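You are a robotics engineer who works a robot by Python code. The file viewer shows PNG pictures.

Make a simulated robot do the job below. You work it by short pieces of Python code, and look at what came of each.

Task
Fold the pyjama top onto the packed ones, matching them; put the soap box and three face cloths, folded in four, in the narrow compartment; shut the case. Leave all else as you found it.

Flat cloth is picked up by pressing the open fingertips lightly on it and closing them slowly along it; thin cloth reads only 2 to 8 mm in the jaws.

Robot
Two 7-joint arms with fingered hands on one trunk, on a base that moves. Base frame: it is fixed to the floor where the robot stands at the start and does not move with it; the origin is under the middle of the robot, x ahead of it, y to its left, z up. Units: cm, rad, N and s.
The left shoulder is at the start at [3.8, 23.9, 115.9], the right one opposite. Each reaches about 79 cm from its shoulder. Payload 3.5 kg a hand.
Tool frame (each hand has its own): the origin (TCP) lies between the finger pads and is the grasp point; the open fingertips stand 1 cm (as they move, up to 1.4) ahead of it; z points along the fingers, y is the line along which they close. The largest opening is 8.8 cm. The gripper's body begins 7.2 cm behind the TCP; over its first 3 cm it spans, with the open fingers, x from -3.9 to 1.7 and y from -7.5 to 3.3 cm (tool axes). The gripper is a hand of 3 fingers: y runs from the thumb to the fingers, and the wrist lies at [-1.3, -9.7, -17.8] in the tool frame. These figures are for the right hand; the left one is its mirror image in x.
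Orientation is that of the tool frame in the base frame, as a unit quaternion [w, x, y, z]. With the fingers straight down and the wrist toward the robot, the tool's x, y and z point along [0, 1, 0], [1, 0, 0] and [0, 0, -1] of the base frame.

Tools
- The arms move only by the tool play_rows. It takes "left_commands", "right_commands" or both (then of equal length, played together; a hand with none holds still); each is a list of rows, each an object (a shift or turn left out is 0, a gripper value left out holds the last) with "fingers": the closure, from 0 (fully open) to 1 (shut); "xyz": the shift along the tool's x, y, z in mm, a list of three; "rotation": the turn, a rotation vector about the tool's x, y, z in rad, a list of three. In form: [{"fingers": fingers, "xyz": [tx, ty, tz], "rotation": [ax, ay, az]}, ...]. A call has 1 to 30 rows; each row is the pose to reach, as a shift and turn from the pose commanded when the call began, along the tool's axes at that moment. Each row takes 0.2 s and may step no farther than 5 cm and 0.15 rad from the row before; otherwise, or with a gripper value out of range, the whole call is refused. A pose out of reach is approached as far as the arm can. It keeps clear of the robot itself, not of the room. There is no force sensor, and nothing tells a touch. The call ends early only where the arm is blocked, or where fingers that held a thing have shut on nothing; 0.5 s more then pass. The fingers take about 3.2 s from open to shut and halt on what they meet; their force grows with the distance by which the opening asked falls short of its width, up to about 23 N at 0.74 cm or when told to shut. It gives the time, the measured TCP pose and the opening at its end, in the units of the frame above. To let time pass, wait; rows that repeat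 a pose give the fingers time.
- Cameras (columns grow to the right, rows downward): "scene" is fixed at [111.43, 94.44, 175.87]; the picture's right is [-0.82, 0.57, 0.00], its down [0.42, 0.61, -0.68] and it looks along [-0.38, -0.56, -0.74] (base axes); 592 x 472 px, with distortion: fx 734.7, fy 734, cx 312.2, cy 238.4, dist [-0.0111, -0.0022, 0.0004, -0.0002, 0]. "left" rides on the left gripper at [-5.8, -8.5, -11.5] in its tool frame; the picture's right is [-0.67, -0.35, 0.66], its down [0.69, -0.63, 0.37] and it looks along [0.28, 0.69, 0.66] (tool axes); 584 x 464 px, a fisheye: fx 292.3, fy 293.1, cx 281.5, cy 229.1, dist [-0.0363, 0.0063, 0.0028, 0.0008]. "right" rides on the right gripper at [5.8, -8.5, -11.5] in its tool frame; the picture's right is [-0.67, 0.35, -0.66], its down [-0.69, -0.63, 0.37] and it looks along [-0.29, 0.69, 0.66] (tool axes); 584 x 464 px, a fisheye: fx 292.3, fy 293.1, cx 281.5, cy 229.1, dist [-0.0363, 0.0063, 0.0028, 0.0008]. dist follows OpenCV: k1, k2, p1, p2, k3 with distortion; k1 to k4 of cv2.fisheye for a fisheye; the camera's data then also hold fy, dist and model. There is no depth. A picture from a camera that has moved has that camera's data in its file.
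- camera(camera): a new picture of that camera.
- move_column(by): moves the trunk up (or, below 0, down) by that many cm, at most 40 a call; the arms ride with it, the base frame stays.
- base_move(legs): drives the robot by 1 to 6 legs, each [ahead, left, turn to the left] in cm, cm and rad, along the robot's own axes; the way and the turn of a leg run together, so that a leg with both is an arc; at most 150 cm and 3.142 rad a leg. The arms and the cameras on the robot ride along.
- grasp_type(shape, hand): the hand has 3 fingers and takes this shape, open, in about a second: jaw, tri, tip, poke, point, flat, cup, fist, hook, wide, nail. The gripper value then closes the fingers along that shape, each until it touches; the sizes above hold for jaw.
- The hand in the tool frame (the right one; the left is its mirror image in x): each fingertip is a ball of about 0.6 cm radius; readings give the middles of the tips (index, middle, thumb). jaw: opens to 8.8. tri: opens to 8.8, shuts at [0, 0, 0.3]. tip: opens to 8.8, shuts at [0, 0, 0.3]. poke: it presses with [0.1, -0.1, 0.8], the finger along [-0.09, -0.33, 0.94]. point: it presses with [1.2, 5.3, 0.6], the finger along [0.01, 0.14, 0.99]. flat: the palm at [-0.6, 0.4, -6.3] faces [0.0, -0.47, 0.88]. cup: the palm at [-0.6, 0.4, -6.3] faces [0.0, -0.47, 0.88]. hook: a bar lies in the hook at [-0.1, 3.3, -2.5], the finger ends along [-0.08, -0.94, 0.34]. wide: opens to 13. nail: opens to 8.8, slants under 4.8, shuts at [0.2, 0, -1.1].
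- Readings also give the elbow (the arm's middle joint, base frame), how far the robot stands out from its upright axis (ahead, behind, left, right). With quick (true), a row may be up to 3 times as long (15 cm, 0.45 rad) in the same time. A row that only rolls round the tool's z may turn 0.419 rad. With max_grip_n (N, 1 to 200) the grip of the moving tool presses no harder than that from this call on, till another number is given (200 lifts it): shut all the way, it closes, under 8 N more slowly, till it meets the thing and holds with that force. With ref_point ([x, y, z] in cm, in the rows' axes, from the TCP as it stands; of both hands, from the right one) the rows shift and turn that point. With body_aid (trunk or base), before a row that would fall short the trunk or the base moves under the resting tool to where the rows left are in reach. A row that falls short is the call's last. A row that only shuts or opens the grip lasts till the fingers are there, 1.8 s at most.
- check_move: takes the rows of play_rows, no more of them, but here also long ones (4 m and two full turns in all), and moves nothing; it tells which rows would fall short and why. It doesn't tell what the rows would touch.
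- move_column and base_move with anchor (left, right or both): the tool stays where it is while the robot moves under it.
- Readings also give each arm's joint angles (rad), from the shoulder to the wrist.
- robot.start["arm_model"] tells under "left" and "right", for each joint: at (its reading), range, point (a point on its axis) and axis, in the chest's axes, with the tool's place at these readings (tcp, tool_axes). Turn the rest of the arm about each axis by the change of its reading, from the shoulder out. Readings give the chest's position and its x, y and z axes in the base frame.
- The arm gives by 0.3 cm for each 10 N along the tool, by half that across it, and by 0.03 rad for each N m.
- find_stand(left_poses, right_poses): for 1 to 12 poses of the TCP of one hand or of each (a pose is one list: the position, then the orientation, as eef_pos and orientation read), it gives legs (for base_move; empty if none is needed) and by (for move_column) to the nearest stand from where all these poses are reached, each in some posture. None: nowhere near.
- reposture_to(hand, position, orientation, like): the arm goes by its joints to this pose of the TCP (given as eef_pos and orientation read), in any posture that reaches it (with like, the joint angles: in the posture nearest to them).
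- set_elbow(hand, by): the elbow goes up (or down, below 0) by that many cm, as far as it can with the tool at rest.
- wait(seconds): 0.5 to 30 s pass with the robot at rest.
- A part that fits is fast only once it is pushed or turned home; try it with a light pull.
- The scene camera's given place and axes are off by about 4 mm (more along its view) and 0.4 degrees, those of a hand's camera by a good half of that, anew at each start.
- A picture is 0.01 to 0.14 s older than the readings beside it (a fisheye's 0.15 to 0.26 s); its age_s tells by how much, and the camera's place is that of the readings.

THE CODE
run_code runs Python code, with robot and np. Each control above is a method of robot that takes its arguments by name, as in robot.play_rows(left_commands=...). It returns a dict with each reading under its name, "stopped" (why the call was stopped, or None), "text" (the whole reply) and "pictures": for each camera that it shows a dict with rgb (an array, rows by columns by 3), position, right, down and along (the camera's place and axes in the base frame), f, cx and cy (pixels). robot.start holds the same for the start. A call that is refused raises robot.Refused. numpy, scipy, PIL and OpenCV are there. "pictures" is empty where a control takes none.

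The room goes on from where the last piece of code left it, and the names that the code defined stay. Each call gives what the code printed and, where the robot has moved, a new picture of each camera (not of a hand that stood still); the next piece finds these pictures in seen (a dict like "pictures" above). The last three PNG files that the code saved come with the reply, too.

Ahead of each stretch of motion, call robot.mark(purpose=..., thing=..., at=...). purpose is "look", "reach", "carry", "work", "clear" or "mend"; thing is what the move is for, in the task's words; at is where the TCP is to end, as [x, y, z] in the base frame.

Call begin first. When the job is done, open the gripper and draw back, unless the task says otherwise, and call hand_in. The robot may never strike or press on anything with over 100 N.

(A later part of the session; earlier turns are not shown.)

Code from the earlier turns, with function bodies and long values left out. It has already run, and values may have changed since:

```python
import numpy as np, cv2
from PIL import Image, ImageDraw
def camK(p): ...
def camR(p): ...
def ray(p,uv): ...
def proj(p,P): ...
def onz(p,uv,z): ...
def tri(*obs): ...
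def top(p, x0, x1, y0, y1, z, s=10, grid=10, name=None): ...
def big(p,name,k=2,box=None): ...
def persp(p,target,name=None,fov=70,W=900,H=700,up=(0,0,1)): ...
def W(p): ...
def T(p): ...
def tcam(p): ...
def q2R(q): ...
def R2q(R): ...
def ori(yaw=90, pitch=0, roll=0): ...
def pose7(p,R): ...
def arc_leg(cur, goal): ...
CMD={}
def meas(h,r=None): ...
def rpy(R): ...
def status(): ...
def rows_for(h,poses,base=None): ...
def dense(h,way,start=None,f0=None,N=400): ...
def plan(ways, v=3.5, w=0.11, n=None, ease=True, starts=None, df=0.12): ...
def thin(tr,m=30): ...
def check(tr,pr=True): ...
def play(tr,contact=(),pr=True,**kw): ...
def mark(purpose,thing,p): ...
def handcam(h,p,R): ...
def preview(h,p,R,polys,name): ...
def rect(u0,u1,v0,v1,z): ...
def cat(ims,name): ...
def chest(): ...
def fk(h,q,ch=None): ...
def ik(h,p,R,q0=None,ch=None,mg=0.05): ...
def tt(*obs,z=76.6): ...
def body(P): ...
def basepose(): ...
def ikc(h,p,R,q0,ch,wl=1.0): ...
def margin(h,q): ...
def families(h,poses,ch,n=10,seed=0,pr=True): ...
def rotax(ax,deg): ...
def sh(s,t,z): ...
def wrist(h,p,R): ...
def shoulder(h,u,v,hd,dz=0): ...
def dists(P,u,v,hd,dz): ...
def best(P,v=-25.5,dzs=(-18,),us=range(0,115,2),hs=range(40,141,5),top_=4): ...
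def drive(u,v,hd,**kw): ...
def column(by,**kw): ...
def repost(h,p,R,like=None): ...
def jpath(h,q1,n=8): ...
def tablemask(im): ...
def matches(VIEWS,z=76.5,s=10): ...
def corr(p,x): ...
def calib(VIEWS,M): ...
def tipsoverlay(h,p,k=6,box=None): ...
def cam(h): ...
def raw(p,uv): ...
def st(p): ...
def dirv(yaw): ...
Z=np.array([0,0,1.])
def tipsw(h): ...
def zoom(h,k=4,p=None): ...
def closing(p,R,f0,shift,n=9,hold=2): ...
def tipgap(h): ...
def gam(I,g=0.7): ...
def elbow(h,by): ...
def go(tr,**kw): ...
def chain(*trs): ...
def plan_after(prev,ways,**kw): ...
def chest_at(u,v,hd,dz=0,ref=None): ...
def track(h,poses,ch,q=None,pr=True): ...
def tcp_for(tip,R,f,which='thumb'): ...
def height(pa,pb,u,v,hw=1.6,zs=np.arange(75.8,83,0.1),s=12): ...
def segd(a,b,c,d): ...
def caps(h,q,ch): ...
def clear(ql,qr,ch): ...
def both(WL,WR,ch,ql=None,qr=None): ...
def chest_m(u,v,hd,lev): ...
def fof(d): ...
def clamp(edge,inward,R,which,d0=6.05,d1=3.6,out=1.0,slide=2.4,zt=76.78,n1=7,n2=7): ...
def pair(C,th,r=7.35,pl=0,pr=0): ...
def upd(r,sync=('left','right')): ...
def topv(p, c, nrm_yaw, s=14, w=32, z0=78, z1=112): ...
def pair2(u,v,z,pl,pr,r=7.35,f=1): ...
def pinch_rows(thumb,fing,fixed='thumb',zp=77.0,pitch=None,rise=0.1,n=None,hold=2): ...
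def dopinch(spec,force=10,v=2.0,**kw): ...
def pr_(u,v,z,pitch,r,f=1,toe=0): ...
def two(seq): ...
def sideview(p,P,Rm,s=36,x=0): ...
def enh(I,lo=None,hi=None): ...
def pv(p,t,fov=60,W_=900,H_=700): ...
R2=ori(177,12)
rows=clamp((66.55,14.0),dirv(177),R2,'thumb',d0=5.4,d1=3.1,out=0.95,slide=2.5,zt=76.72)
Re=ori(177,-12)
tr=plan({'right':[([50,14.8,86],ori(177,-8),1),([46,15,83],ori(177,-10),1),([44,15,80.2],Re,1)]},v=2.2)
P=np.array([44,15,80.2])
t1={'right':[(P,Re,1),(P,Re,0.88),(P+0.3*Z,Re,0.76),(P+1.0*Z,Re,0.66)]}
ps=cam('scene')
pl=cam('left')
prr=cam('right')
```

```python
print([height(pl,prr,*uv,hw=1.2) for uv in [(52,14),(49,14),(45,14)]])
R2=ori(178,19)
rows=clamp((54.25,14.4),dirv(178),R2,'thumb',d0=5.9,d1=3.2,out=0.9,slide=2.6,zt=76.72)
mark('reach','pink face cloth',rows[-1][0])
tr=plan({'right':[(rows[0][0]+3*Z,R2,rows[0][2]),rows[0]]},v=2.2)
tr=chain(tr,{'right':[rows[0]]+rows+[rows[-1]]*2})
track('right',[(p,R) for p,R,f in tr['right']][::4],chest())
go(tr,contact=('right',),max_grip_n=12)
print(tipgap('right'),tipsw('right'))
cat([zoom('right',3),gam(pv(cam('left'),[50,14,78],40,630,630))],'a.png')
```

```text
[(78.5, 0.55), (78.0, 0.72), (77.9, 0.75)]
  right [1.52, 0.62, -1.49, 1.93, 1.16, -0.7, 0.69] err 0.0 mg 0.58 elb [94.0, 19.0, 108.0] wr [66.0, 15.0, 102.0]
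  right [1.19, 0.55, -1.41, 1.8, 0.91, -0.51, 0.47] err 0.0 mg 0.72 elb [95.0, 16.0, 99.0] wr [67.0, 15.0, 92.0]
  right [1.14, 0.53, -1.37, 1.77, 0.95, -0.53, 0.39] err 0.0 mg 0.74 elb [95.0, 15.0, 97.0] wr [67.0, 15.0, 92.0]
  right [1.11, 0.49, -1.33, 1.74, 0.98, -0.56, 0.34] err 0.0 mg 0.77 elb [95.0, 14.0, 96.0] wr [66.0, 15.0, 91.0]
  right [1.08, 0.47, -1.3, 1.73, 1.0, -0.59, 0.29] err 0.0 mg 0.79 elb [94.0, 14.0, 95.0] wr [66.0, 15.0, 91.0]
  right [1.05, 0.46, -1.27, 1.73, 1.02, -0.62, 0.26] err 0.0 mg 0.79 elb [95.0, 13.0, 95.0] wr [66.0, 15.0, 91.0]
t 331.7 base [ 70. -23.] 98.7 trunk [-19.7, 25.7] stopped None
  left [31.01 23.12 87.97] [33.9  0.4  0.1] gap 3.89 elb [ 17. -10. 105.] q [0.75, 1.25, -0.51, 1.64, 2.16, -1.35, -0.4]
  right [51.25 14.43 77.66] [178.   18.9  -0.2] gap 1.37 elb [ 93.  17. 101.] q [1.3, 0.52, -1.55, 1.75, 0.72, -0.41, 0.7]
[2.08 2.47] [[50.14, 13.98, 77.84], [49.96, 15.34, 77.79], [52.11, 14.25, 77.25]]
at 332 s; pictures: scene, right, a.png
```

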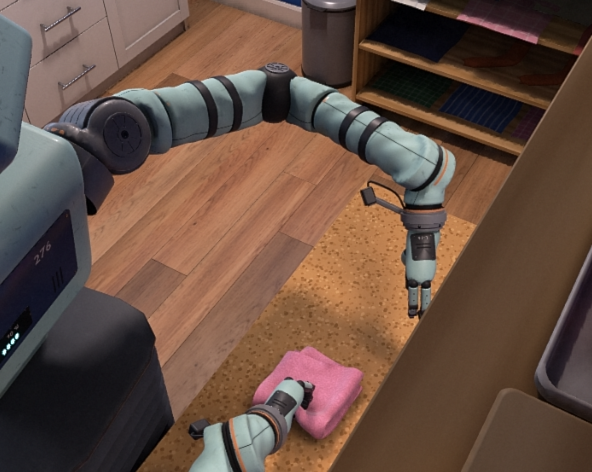

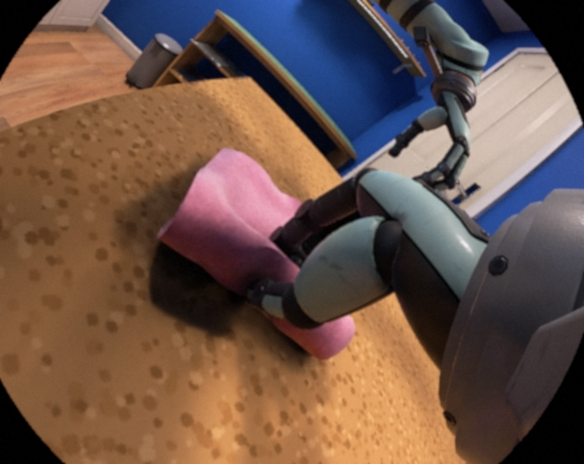

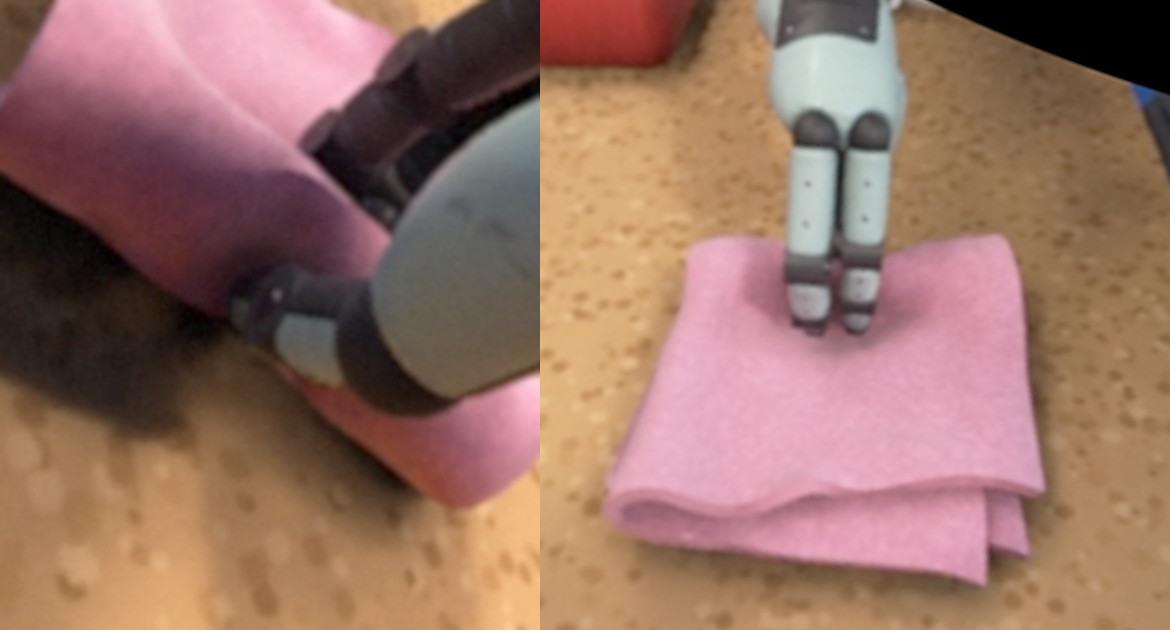

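```python
mark('carry','pink face cloth',(106,46,95))
tr=plan({'right':[([51.3,14.5,81],ori(178,15),1),([51,15,87],ori(175,8),1),([53,18,94],ori(160,6),1),([60,24,98],ori(135,8),1)]},v=2.8)
go(tr,contact=('right',))
ps=cam('scene');pl=cam('left'); prr=cam('right')
cat([zoom('right',3,prr),gam(pv(pl,[60,24,92],40,630,630))],'a.png')
```

```text
t 334.6 base [ 70. -23.] 98.7 trunk [-19.7, 25.7] stopped None
  left [30.99 23.16 87.94] [33.9  0.4  0.1] gap 3.89 elb [ 17. -10. 105.] q [0.75, 1.25, -0.51, 1.64, 2.16, -1.35, -0.4]
  right [60.03 23.95 98.01] [135.1   7.9  -0.2] gap 1.18 elb [ 97.  18. 122.] q [1.92, 0.86, -1.56, 2.08, 1.26, -1.1, 1.6]
at 335 s; pictures: scene, right, a.png
```

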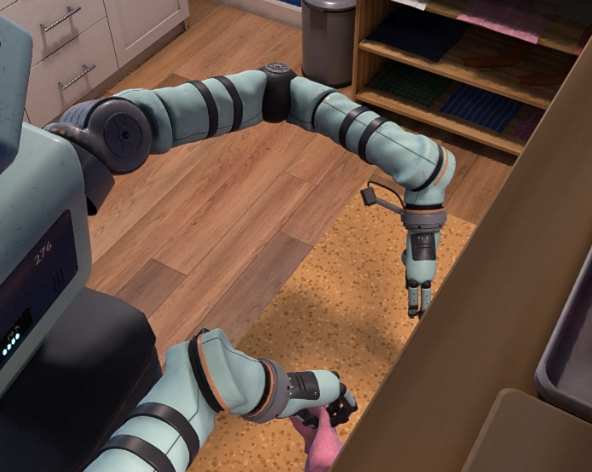

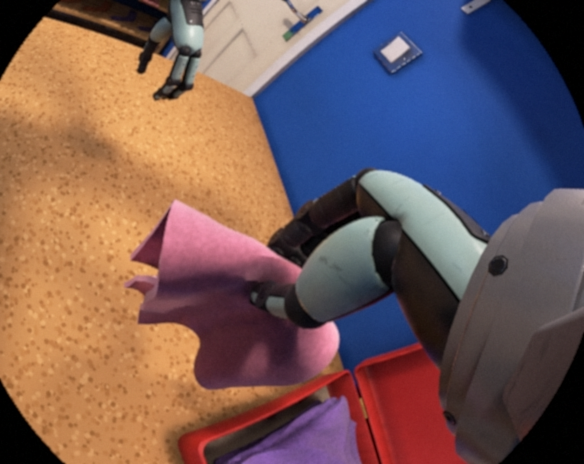

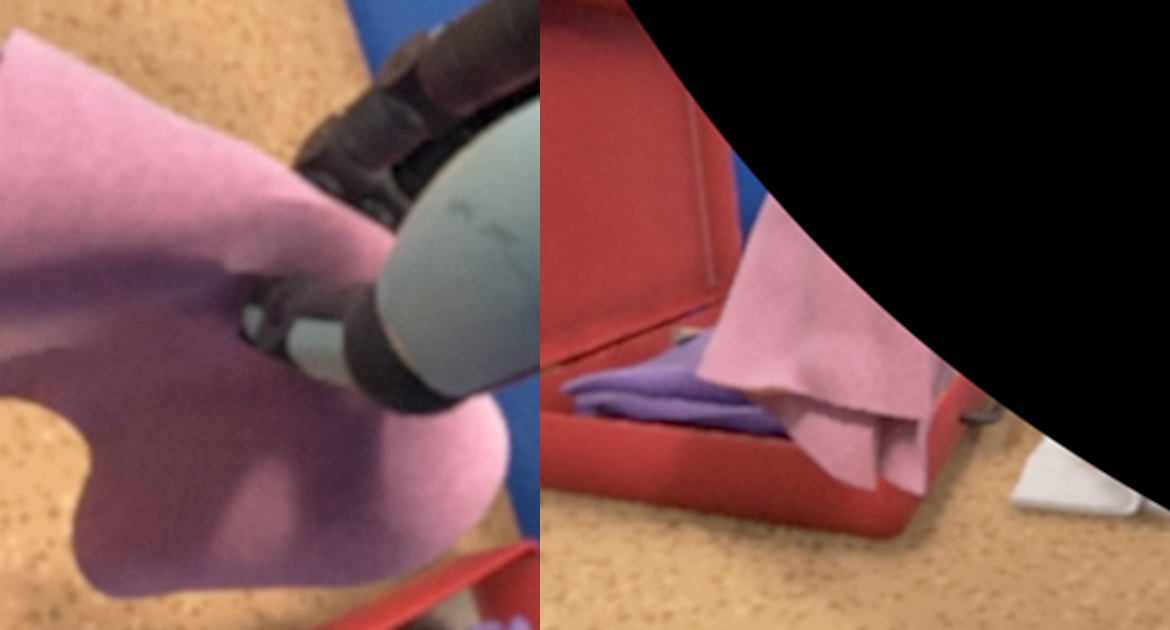

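```python
topv(pl,(60,24),135+180+90-90,s=16,w=24,z0=80,z1=102).save('a.png')
trA=plan({'right':[([75,32,99],ori(112,10),1),([94,41,98.5],ori(96,16),1),([105,47,97],ori(90,24),1),([106,48,93.5],ori(90,25),1)]},v=3.5)
trB=plan_after(trA,{'right':[([106,47.5,90.5],ori(90,25),1),([106,43,87.3],ori(90,22),1),([106,38,83.5],ori(90,16),1),([106,34.5,80.8],ori(90,10),1),([106,33.2,79.4],ori(90,8),1)]},v=2.0)
check(chain(trA,trB)) if len(chain(trA,trB)['right'])<=30 else (check(trA))
track('right',[(p,R) for p,R,f in chain(trA,trB)['right']][::3],chest());
```

```text
check: every row is in reach | right fingertips at the last pose, as now bent (base frame): [[117.2, 102.0, 94.0], [118.3, 102.8, 94.0], [118.5, 100.8, 93.3]]
  right [1.76, 0.87, -1.39, 2.08, 1.29, -1.24, 1.57] err 0.0 mg 0.44 elb [99.0, 18.0, 118.0] wr [70.0, 17.0, 114.0]
  right [1.64, 1.07, -1.29, 2.13, 1.29, -1.34, 1.61] err 0.0 mg 0.38 elb [105.0, 16.0, 117.0] wr [77.0, 19.0, 115.0]
  right [1.5, 1.27, -1.2, 2.12, 1.26, -1.32, 1.58] err 0.0 mg 0.39 elb [111.0, 12.0, 116.0] wr [84.0, 22.0, 115.0]
  right [1.35, 1.44, -1.12, 2.04, 1.18, -1.16, 1.46] err 0.0 mg 0.47 elb [115.0, 8.0, 116.0] wr [91.0, 25.0, 114.0]
  right [1.23, 1.54, -1.08, 1.88, 1.1, -0.95, 1.34] err 0.0 mg 0.64 elb [117.0, 6.0, 116.0] wr [99.0, 28.0, 112.0]
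  right [1.11, 1.55, -1.05, 1.63, 0.93, -0.67, 1.25] err 0.0 mg 0.88 elb [118.0, 5.0, 114.0] wr [106.0, 31.0, 109.0]
  right [0.99, 1.47, -1.0, 1.54, 0.75, -0.58, 1.3] err 0.0 mg 0.97 elb [117.0, 6.0, 111.0] wr [107.0, 32.0, 105.0]
  right [0.85, 1.46, -0.93, 1.61, 0.63, -0.59, 1.4] err 0.0 mg 0.91 elb [118.0, 4.0, 110.0] wr [107.0, 30.0, 101.0]
  right [0.69, 1.52, -0.88, 1.75, 0.59, -0.64, 1.49] err 0.0 mg 0.77 elb [119.0, 2.0, 110.0] wr [107.0, 26.0, 99.0]
  right [0.59, 1.55, -0.86, 1.84, 0.64, -0.67, 1.5] err 0.0 mg 0.68 elb [120.0, 0.0, 110.0] wr [107.0, 23.0, 97.0]
  right [0.53, 1.55, -0.86, 1.87, 0.68, -0.69, 1.48] err 0.0 mg 0.65 elb [120.0, -0.0, 110.0] wr [107.0, 21.0, 96.0]
at 336 s; pictures: scene, a.png
```

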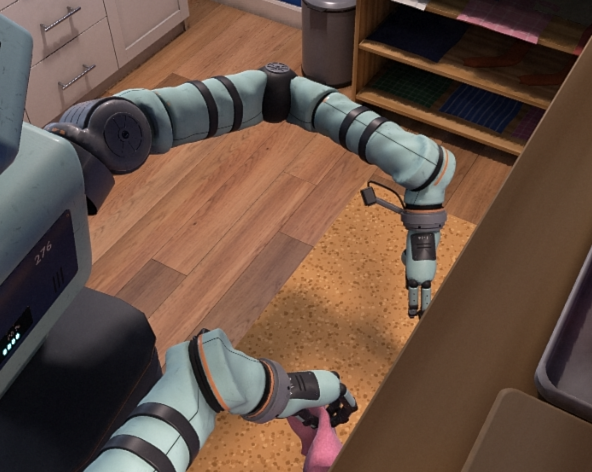

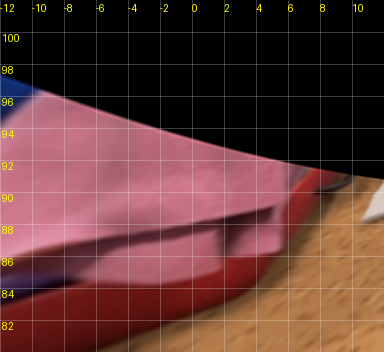

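```python
trA=plan({'right':[([75,32,100.5],ori(112,10),1),([94,41,100],ori(96,16),1),([105,47,98.5],ori(90,23),1),([106,48,94.5],ori(90,25),1)]},v=3.5)
go(trA,contact=('right',))
prr=cam('right')
gam(Image.fromarray(prr['rgb']).crop((60,120,420,464)).resize((1080,1032),Image.BICUBIC)).save('a.png')
```

```text
t 340.3 base [ 70. -23.] 98.7 trunk [-19.7, 25.7] stopped None
  left [31.1  23.16 87.99] [33.9  0.3  0.1] gap 3.89 elb [ 17. -10. 105.] q [0.75, 1.25, -0.51, 1.64, 2.16, -1.35, -0.4]
  right [105.88  48.12  94.74] [90.2 25.1 -0.2] gap 1.15 elb [116.   6. 117.] q [1.47, 1.55, -1.6, 1.58, 0.66, -0.48, 1.55]
at 340 s; pictures: scene, right, a.png
```

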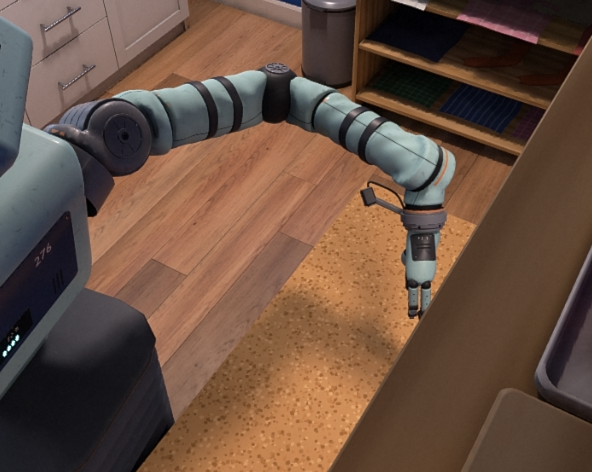

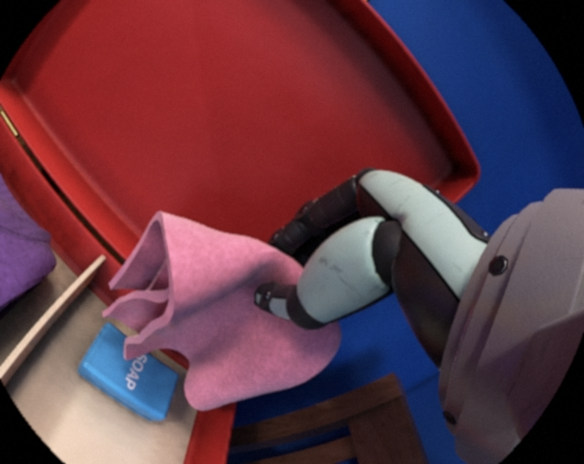

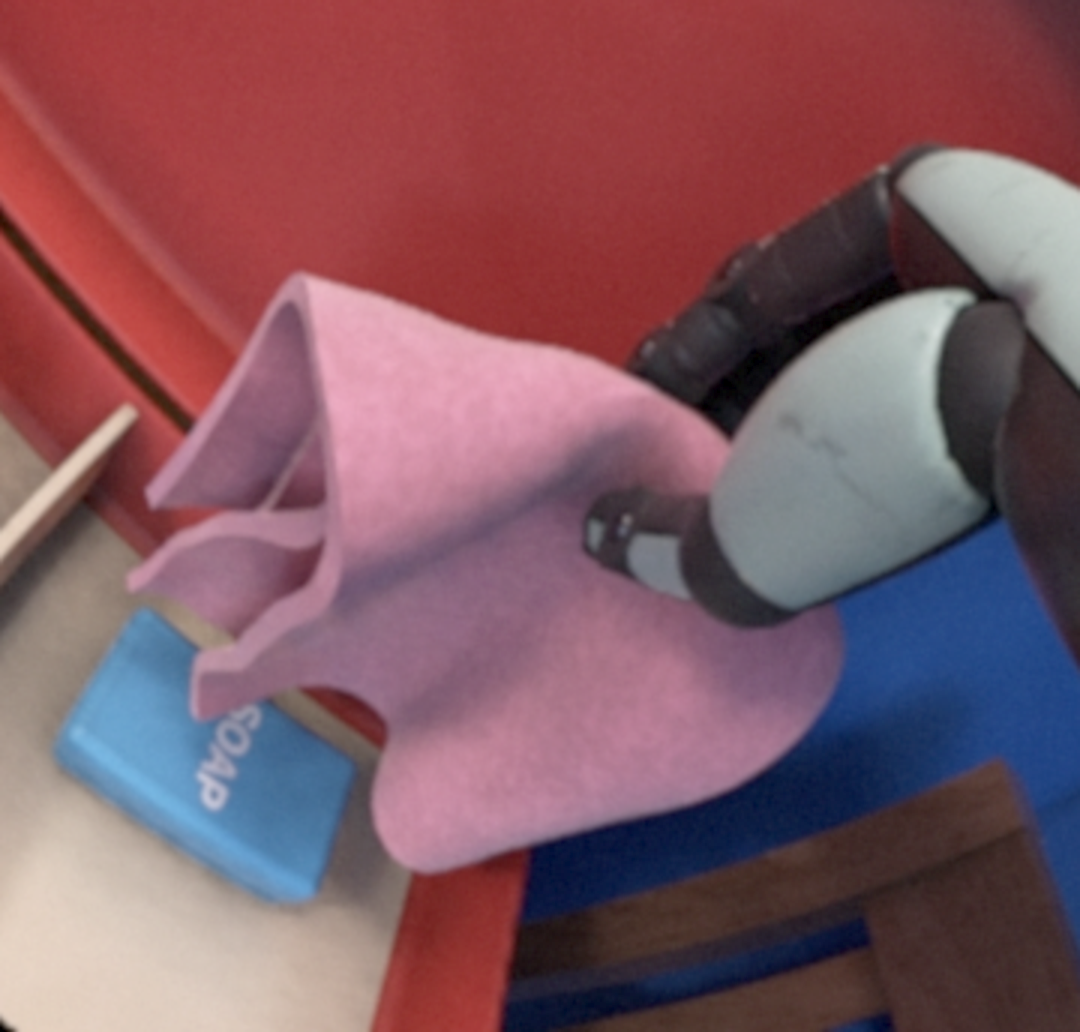

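```python
for name,uv in [('near-left',(126,358)),('mid-left',(103,315)),('far-left',(110,287)),('near-right',(200,410)),('near-mid',(170,349)),('spine-left',(160,212))]:
    print(name,[onz(prr,np.array(uv,float),z).round(1).tolist() for z in (82,84,86)])
```

```text
near-left [[[104.3, 46.9, 82.0]], [[103.9, 45.8, 84.0]], [[103.6, 44.6, 86.0]]]
mid-left [[[101.1, 48.7, 82.0]], [[101.0, 47.3, 84.0]], [[101.0, 46.0, 86.0]]]
far-left [[[100.1, 51.4, 82.0]], [[100.2, 49.7, 84.0]], [[100.2, 48.1, 86.0]]]
near-right [[[111.6, 46.7, 82.0]], [[110.5, 45.6, 84.0]], [[109.3, 44.4, 86.0]]]
near-mid [[[107.2, 50.4, 82.0]], [[106.6, 48.9, 84.0]], [[105.9, 47.4, 86.0]]]
spine-left [[[98.6, 65.0, 82.0]], [[98.8, 62.0, 84.0]], [[99.0, 59.0, 86.0]]]
at 340 s; pictures: none, as the robot has not moved
```

```python
mark('carry','pink face cloth',(106,33.2,79.3))
trB=plan({'right':[([106,49,92.5],ori(90,25),1),([106,48.3,90.6],ori(90,25),1),([106,44,87.5],ori(90,23),1),([106,38.5,83.6],ori(90,17),1),([106,34.8,80.8],ori(90,11),1),([106,33.1,79.3],ori(90,8),1)]},v=1.8)
go(trB,contact=('right',))
prr=cam('right')
gam(Image.fromarray(prr['rgb']).crop((60,80,420,424)).resize((1080,1032),Image.BICUBIC)).save('a.png')
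```

```text
t 343.6 base [ 70. -23.] 98.7 trunk [-19.7, 25.7] stopped None
  left [31.12 23.17 87.98] [33.9  0.3  0.1] gap 3.89 elb [ 17. -10. 105.] q [0.75, 1.25, -0.51, 1.64, 2.16, -1.35, -0.41]
  right [106.    33.27  79.57] [90.4  8.4 -0.3] gap 1.15 elb [119.   2. 115.] q [1.09, 1.63, -1.56, 1.89, 0.44, -0.59, 1.82]
at 344 s; pictures: scene, right, a.png
```

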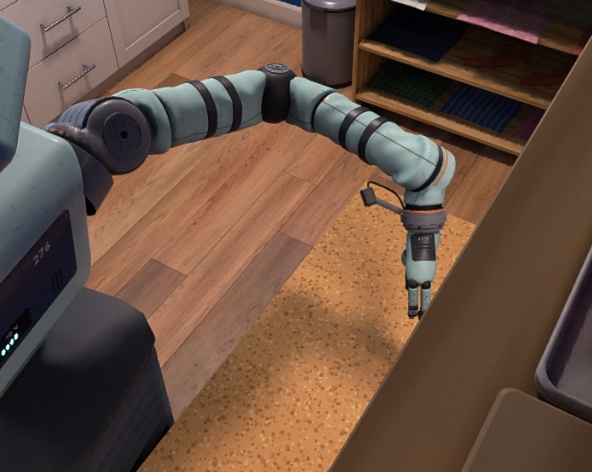

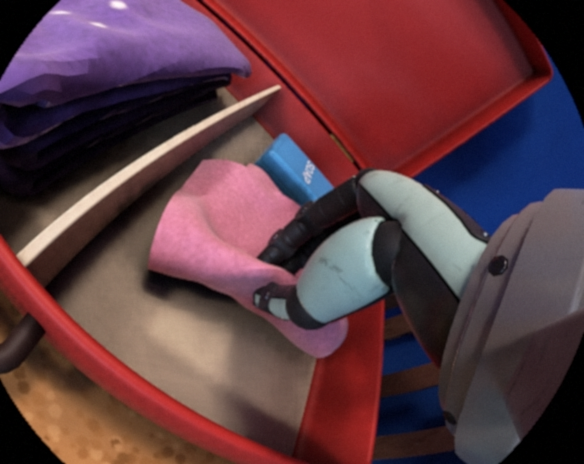

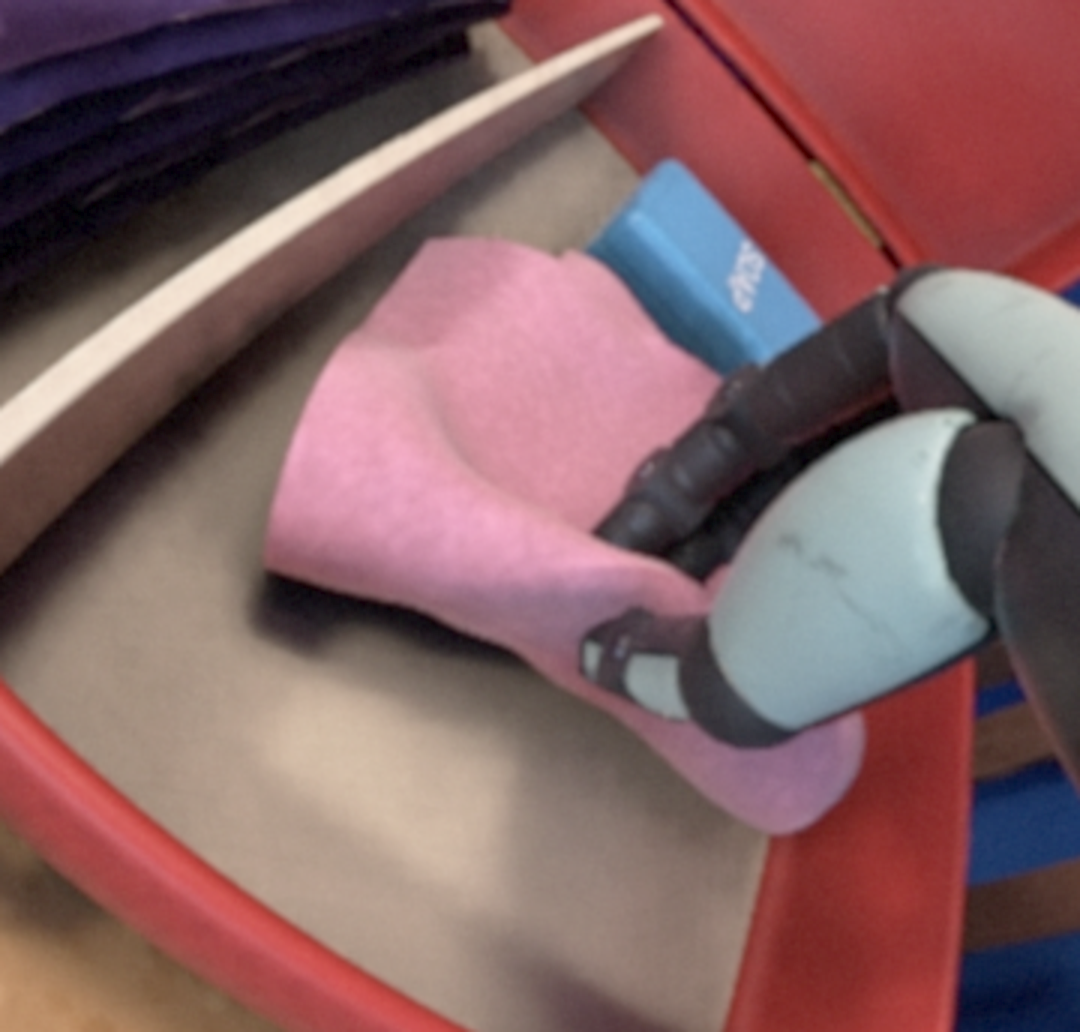

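```python
mark('clear','pink face cloth',(106,33,92))
P=CMD['right'][0].copy(); Re=ori(90,8)
t1={'right':[(P,Re,0.84),(P+0.2*Z,Re,0.73),(P+[0,0.1,0.9],Re,0.64)]}
tr=chain(t1,plan_after(t1,{'right':[(P+[0,0.2,5],ori(90,6),0.6),([106,35,92],ori(95,0),0.6)]},v=2.6))
go(tr,contact=('right',))
prr=cam('right')
enh(top(prr,94,118,22,56,78,s=26,grid=2)).save('a.png')
```

```text
t 346.8 base [ 70. -23.] 98.7 trunk [-19.7, 25.7] stopped None
  left [31.1  23.15 87.99] [33.9  0.3  0.1] gap 3.89 elb [ 17. -10. 105.] q [0.75, 1.25, -0.51, 1.64, 2.16, -1.35, -0.41]
  right [105.99  35.12  92.19] [95.1  0.3  0.1] gap 3.37 elb [119.   0. 120.] q [1.48, 1.78, -1.58, 1.86, 1.52, -0.74, 0.89]
at 347 s; pictures: scene, right, a.png
```

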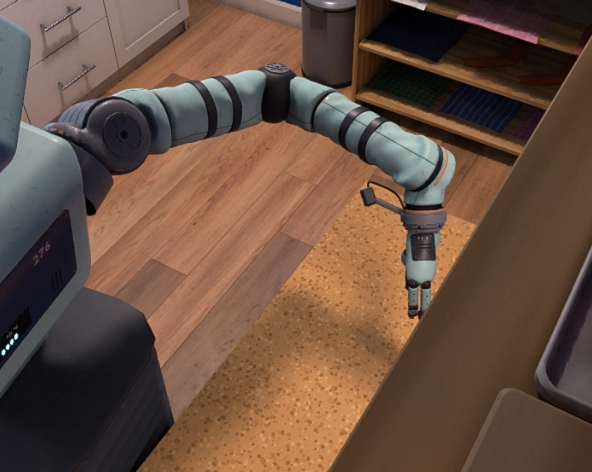

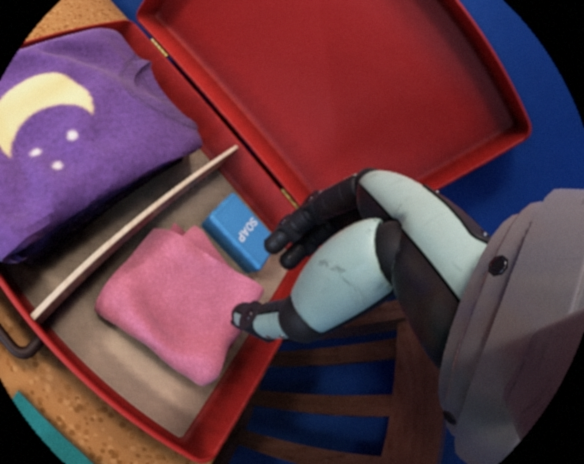

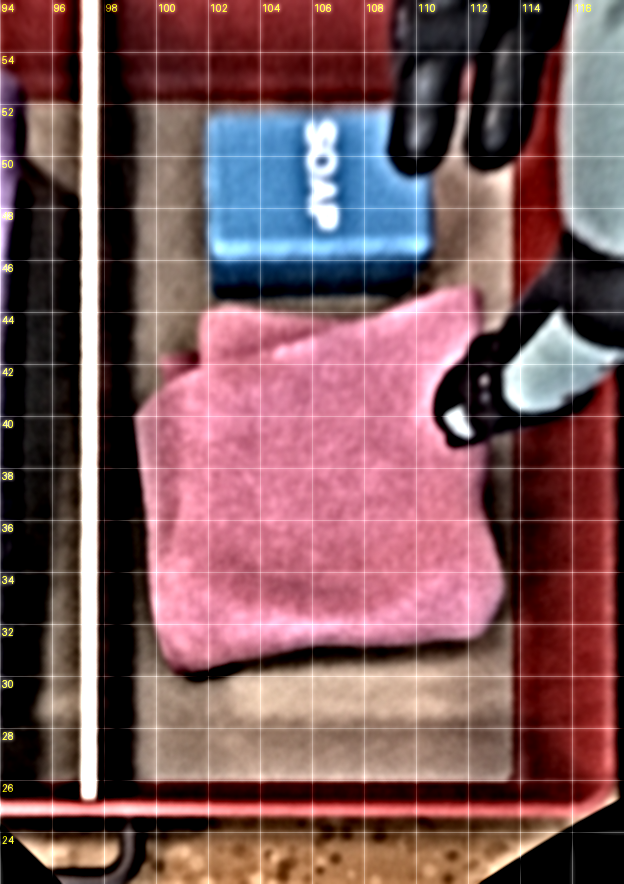

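```python
mark('reach','white face cloth',(80,19,77))
tr=plan({'left':[([52,21,89],ori(42,0),0.58),([68,19,88],ori(50,0),0.6),([77,18.5,86],ori(56,2),0.6)],
         'right':[([104,31,92],ori(98,0),0.6),([101,26,91],ori(104,0),0.6),([98,22,89.5],ori(110,0),0.6)]},v=3.5)
both([(p,R) for p,R,f in tr['left']][::4],[(p,R) for p,R,f in tr['right']][::4],chest());
check(tr)
```

```text
left [0.68, 1.13, -0.35, 1.66, 2.07, -1.48, -0.29] err 0.0 mg 0.79 elb [18.0, -10.0, 102.0] wr [24.0, 18.0, 106.0]
  left [0.78, 1.02, -0.51, 1.99, 1.73, -1.42, 0.25] err 0.0 mg 0.52 elb [21.0, -6.0, 100.0] wr [37.0, 16.0, 107.0]
  left [0.99, 0.75, -0.79, 2.12, 1.4, -1.56, 0.86] err 0.0 mg 0.39 elb [27.0, 1.0, 98.0] wr [52.0, 14.0, 107.0]
  left [1.18, 0.38, -1.07, 1.98, 1.14, -1.69, 1.35] err 0.0 mg 0.53 elb [38.0, 7.0, 98.0] wr [66.0, 11.0, 105.0]
  right [1.31, 1.77, -1.39, 1.86, 1.52, -0.78, 0.9] err 0.0 mg 0.65 elb [119.0, 1.0, 119.0] wr [108.0, 25.0, 110.0]
  right [1.2, 1.82, -1.29, 1.96, 1.47, -0.78, 0.94] err 0.0 mg 0.55 elb [120.0, -1.0, 119.0] wr [107.0, 23.0, 110.0]
  right [1.1, 1.89, -1.22, 2.11, 1.4, -0.74, 0.99] err 0.0 mg 0.40 elb [120.0, -3.0, 120.0] wr [106.0, 20.0, 110.0]
  right [0.92, 1.95, -1.1, 2.31, 1.22, -0.68, 1.1] err 0.0 mg 0.20 elb [120.0, -4.0, 121.0] wr [104.0, 15.0, 108.0]
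  clear [(np.float64(36.9), 'upper', 'upper'), (np.float64(36.9), 'upper', 'upper'), (np.float64(34.8), 'fing', 'cam'), (np.float64(20.5), 'palm', 'cam')]
check: every row is in reach | left fingertips at the last pose, as now bent (base frame): [[105.2, 64.7, 85.6], [103.9, 64.9, 85.7], [103.9, 59.7, 85.5]] | right fingertips at the last pose, as now bent (base frame): [[119.9, 75.7, 89.4], [120.8, 76.8, 89.3], [123.6, 72.8, 89.4]]
at 347 s; pictures: scene
```

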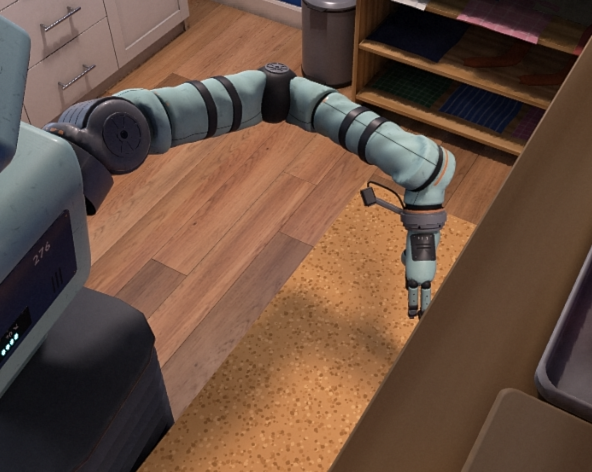

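```python
go(tr)
pl=cam('left'); prr=cam('right')
cat([enh(top(pl,74,102,-2,26,76.5,s=26,grid=2)),enh(top(prr,74,102,-2,26,76.5,s=26,grid=2))],'a.png')
```

```text
t 350.9 base [ 70. -23.] 98.7 trunk [-19.7, 25.7] stopped None
  left [76.93 18.42 85.84] [55.7  1.7 -0.1] gap 3.51 elb [42.  8. 98.] q [1.23, 0.27, -1.14, 1.89, 1.08, -1.7, 1.47]
  right [98.08 22.11 89.63] [109.9   0.3  -0.2] gap 3.37 elb [120.  -5. 121.] q [1.37, 1.97, -1.59, 2.4, 1.1, -0.69, 1.15]
at 351 s; pictures: scene, right, left, a.png
```

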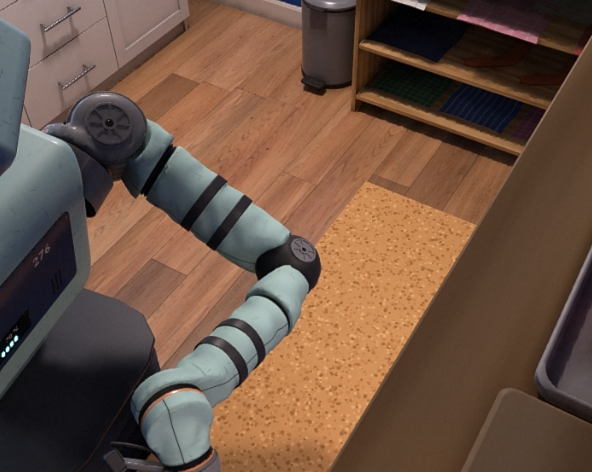

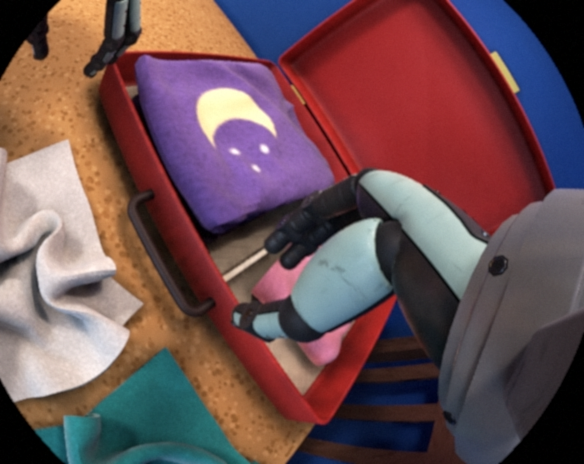

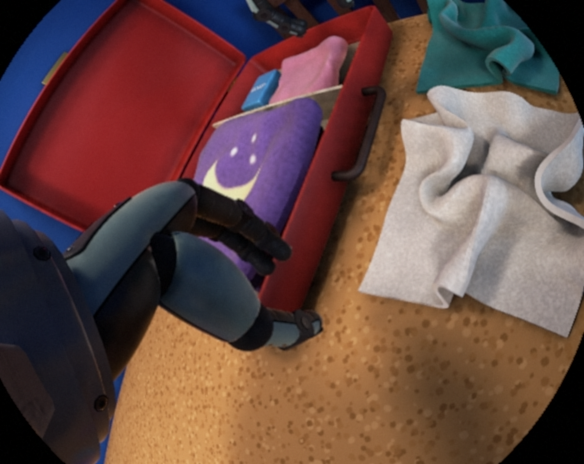

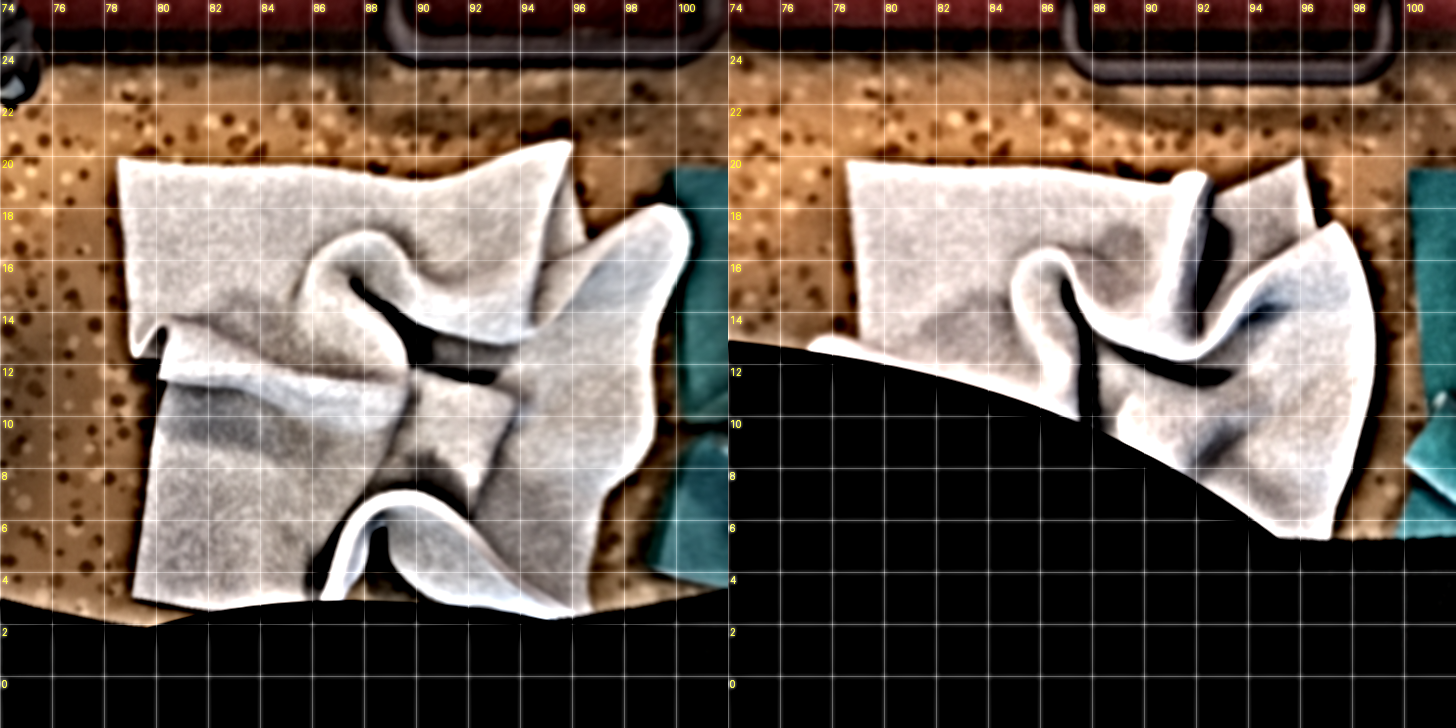

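```python
mark('reach','white face cloth',(80.3,17.4,77.1))
dopinch({'left':dict(thumb=(80.2,16.3),fing=(80.5,20.55),fixed='thumb',zp=77.05,pitch=-1)},n=9)
```

```text
t 355.4 base [ 70. -23.] 98.7 trunk [-19.7, 25.7] stopped None
  left [80.29 17.25 77.24] [86.2 -1.1 -0. ] gap 0.85 elb [50.  4. 93.] q [1.09, -0.03, -1.26, 1.58, 0.89, -2.0, 2.05]
  right [98.09 22.09 89.66] [110.2   0.2  -0.2] gap 3.37 elb [120.  -5. 121.] q [1.38, 1.97, -1.59, 2.4, 1.11, -0.68, 1.13]
left gap 0.85 [1.49 1.76] [[80.88, 17.99, 76.86], [79.37, 18.11, 77.03], [80.33, 16.64, 77.18]]
at 355 s; pictures: scene, left, z.png
```

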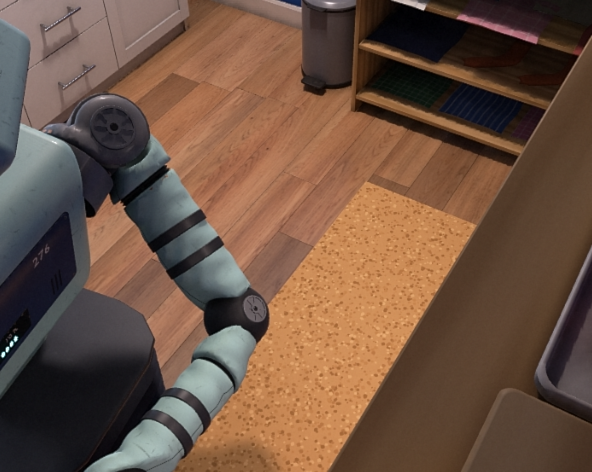

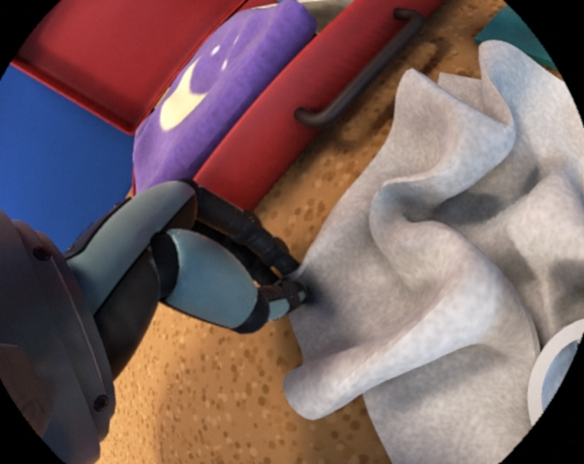

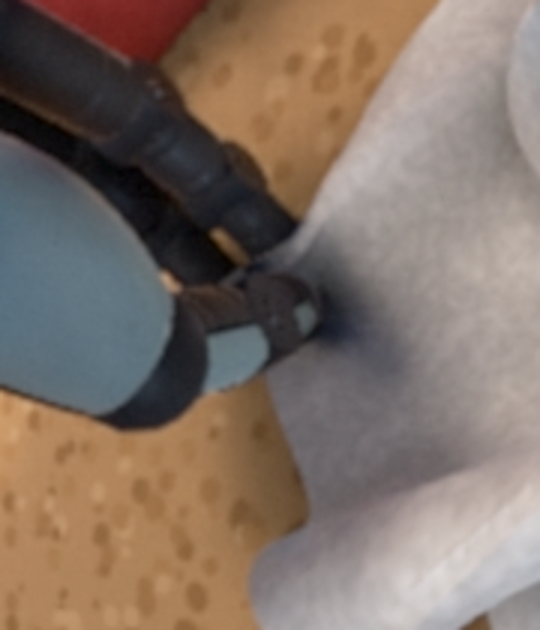

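```python
mark('carry','white face cloth',(62,19,79.5))
tr=plan({'left':[([78.5,17.6,79],ori(86,0),1),([70,18.3,79.5],ori(84,0),1),([62,19,79.5],ori(82,0),1)],
         'right':[([97,22,89.5],ori(110,0),0.6),([91,21.5,88.5],ori(110,0),0.6),([85,21,87],ori(110,0),0.6)]},v=2.6)
go(tr,contact=('left',))
pl=cam('left'); prr=cam('right')
cat([enh(top(pl,62,96,-2,26,76.5,s=22,grid=2)),enh(top(prr,62,96,-2,26,76.5,s=22,grid=2))],'a.png')
```

```text
t 357.6 base [ 70. -23.] 98.7 trunk [-19.7, 25.7] stopped None
  left [61.98 18.86 79.54] [82.4  0.2 -0.1] gap 0.85 elb [32.  2. 95.] q [1.0, 0.58, -1.16, 2.09, 0.94, -1.83, 1.83]
  right [84.87 20.91 87.04] [ 1.102e+02 -3.000e-01  1.000e-01] gap 3.37 elb [115.   8. 117.] q [1.47, 1.49, -1.63, 2.49, 0.96, -1.19, 1.82]
at 358 s; pictures: scene, right, left, a.png
```

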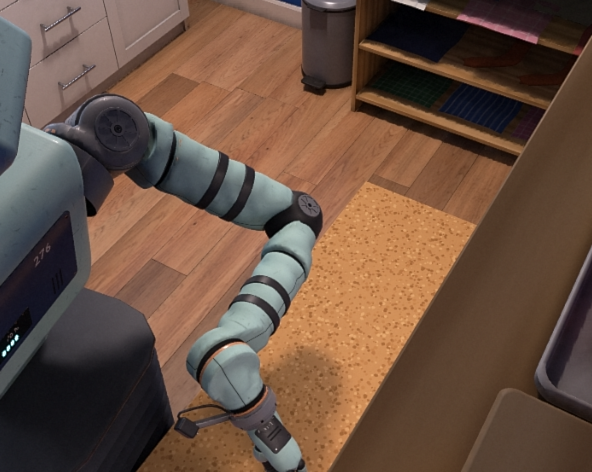

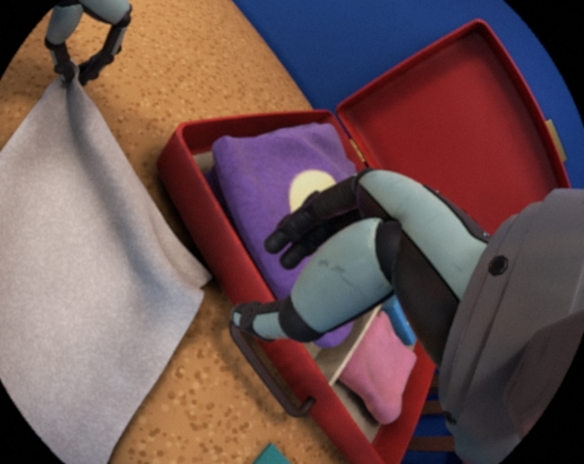

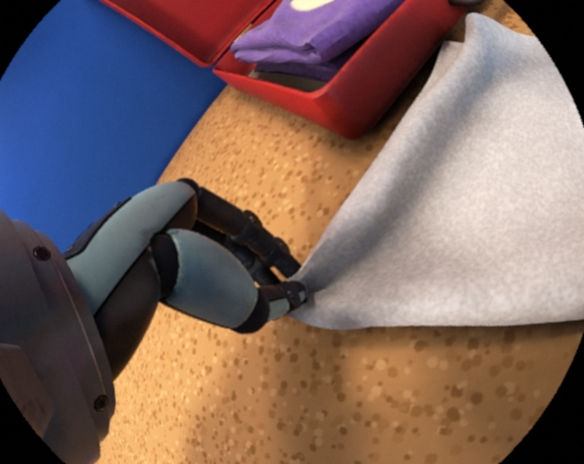

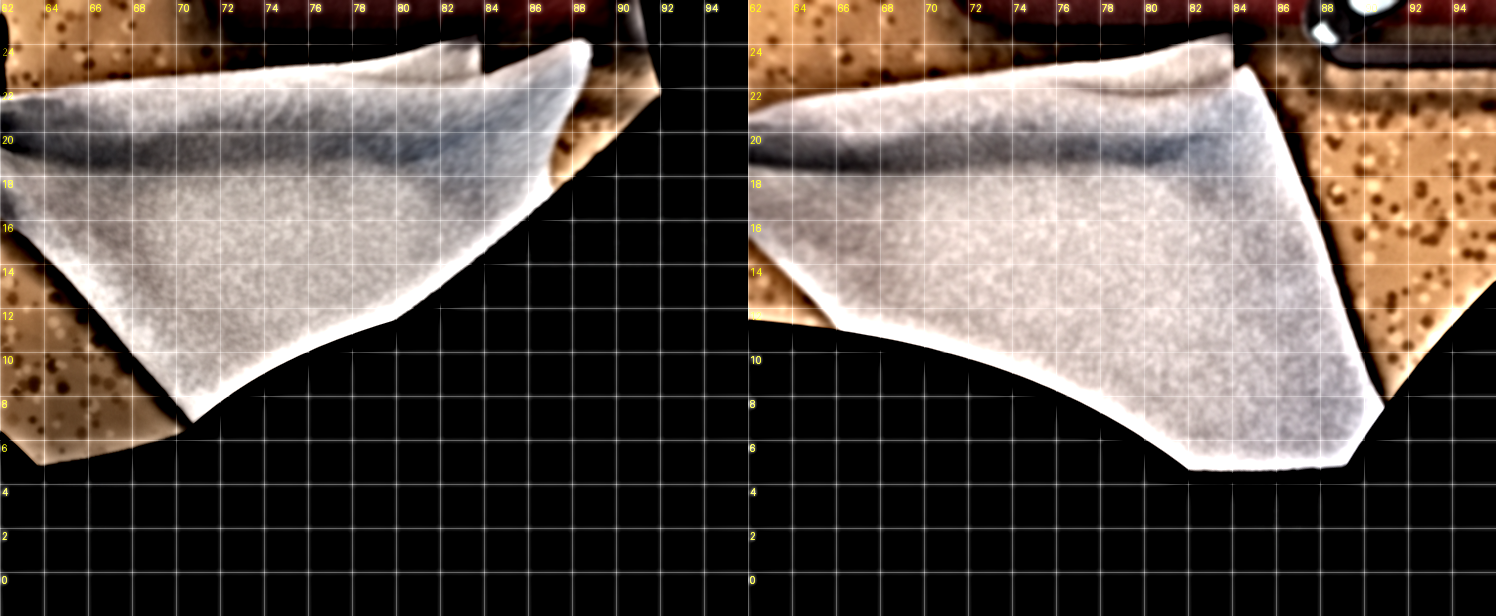

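```python
mark('carry','white face cloth',(41,18.5,79))
tr=plan({'left':[([52,18.5,79.3],ori(80,0),1),([41,18.5,79],ori(78,0),1)],
         'right':[([74,20.5,87.5],ori(112,0),0.6),([63.5,21,86],ori(114,0),0.6)]},v=2.8)
go(tr,contact=('left',))
pl=cam('left'); prr=cam('right'); ps=cam('scene')
cat([enh(top(pl,42,76,2,32,76.5,s=22,grid=2)),enh(top(prr,42,76,2,32,76.5,s=22,grid=2))],'a.png')
```

```text
t 360.9 base [ 70. -23.] 98.7 trunk [-19.7, 25.7] stopped None
  left [41.02 18.38 79.02] [78.  -0.2  0. ] gap 0.81 elb [ 17. -10. 104.] q [0.8, 1.27, -1.02, 2.18, 0.92, -1.07, 1.25]
  right [63.6  20.95 85.95] [113.9  -0.3  -0. ] gap 3.37 elb [ 96.  19. 112.] q [1.62, 0.71, -1.57, 2.12, 1.2, -1.57, 2.14]
at 361 s; pictures: scene, right, left, a.png
```

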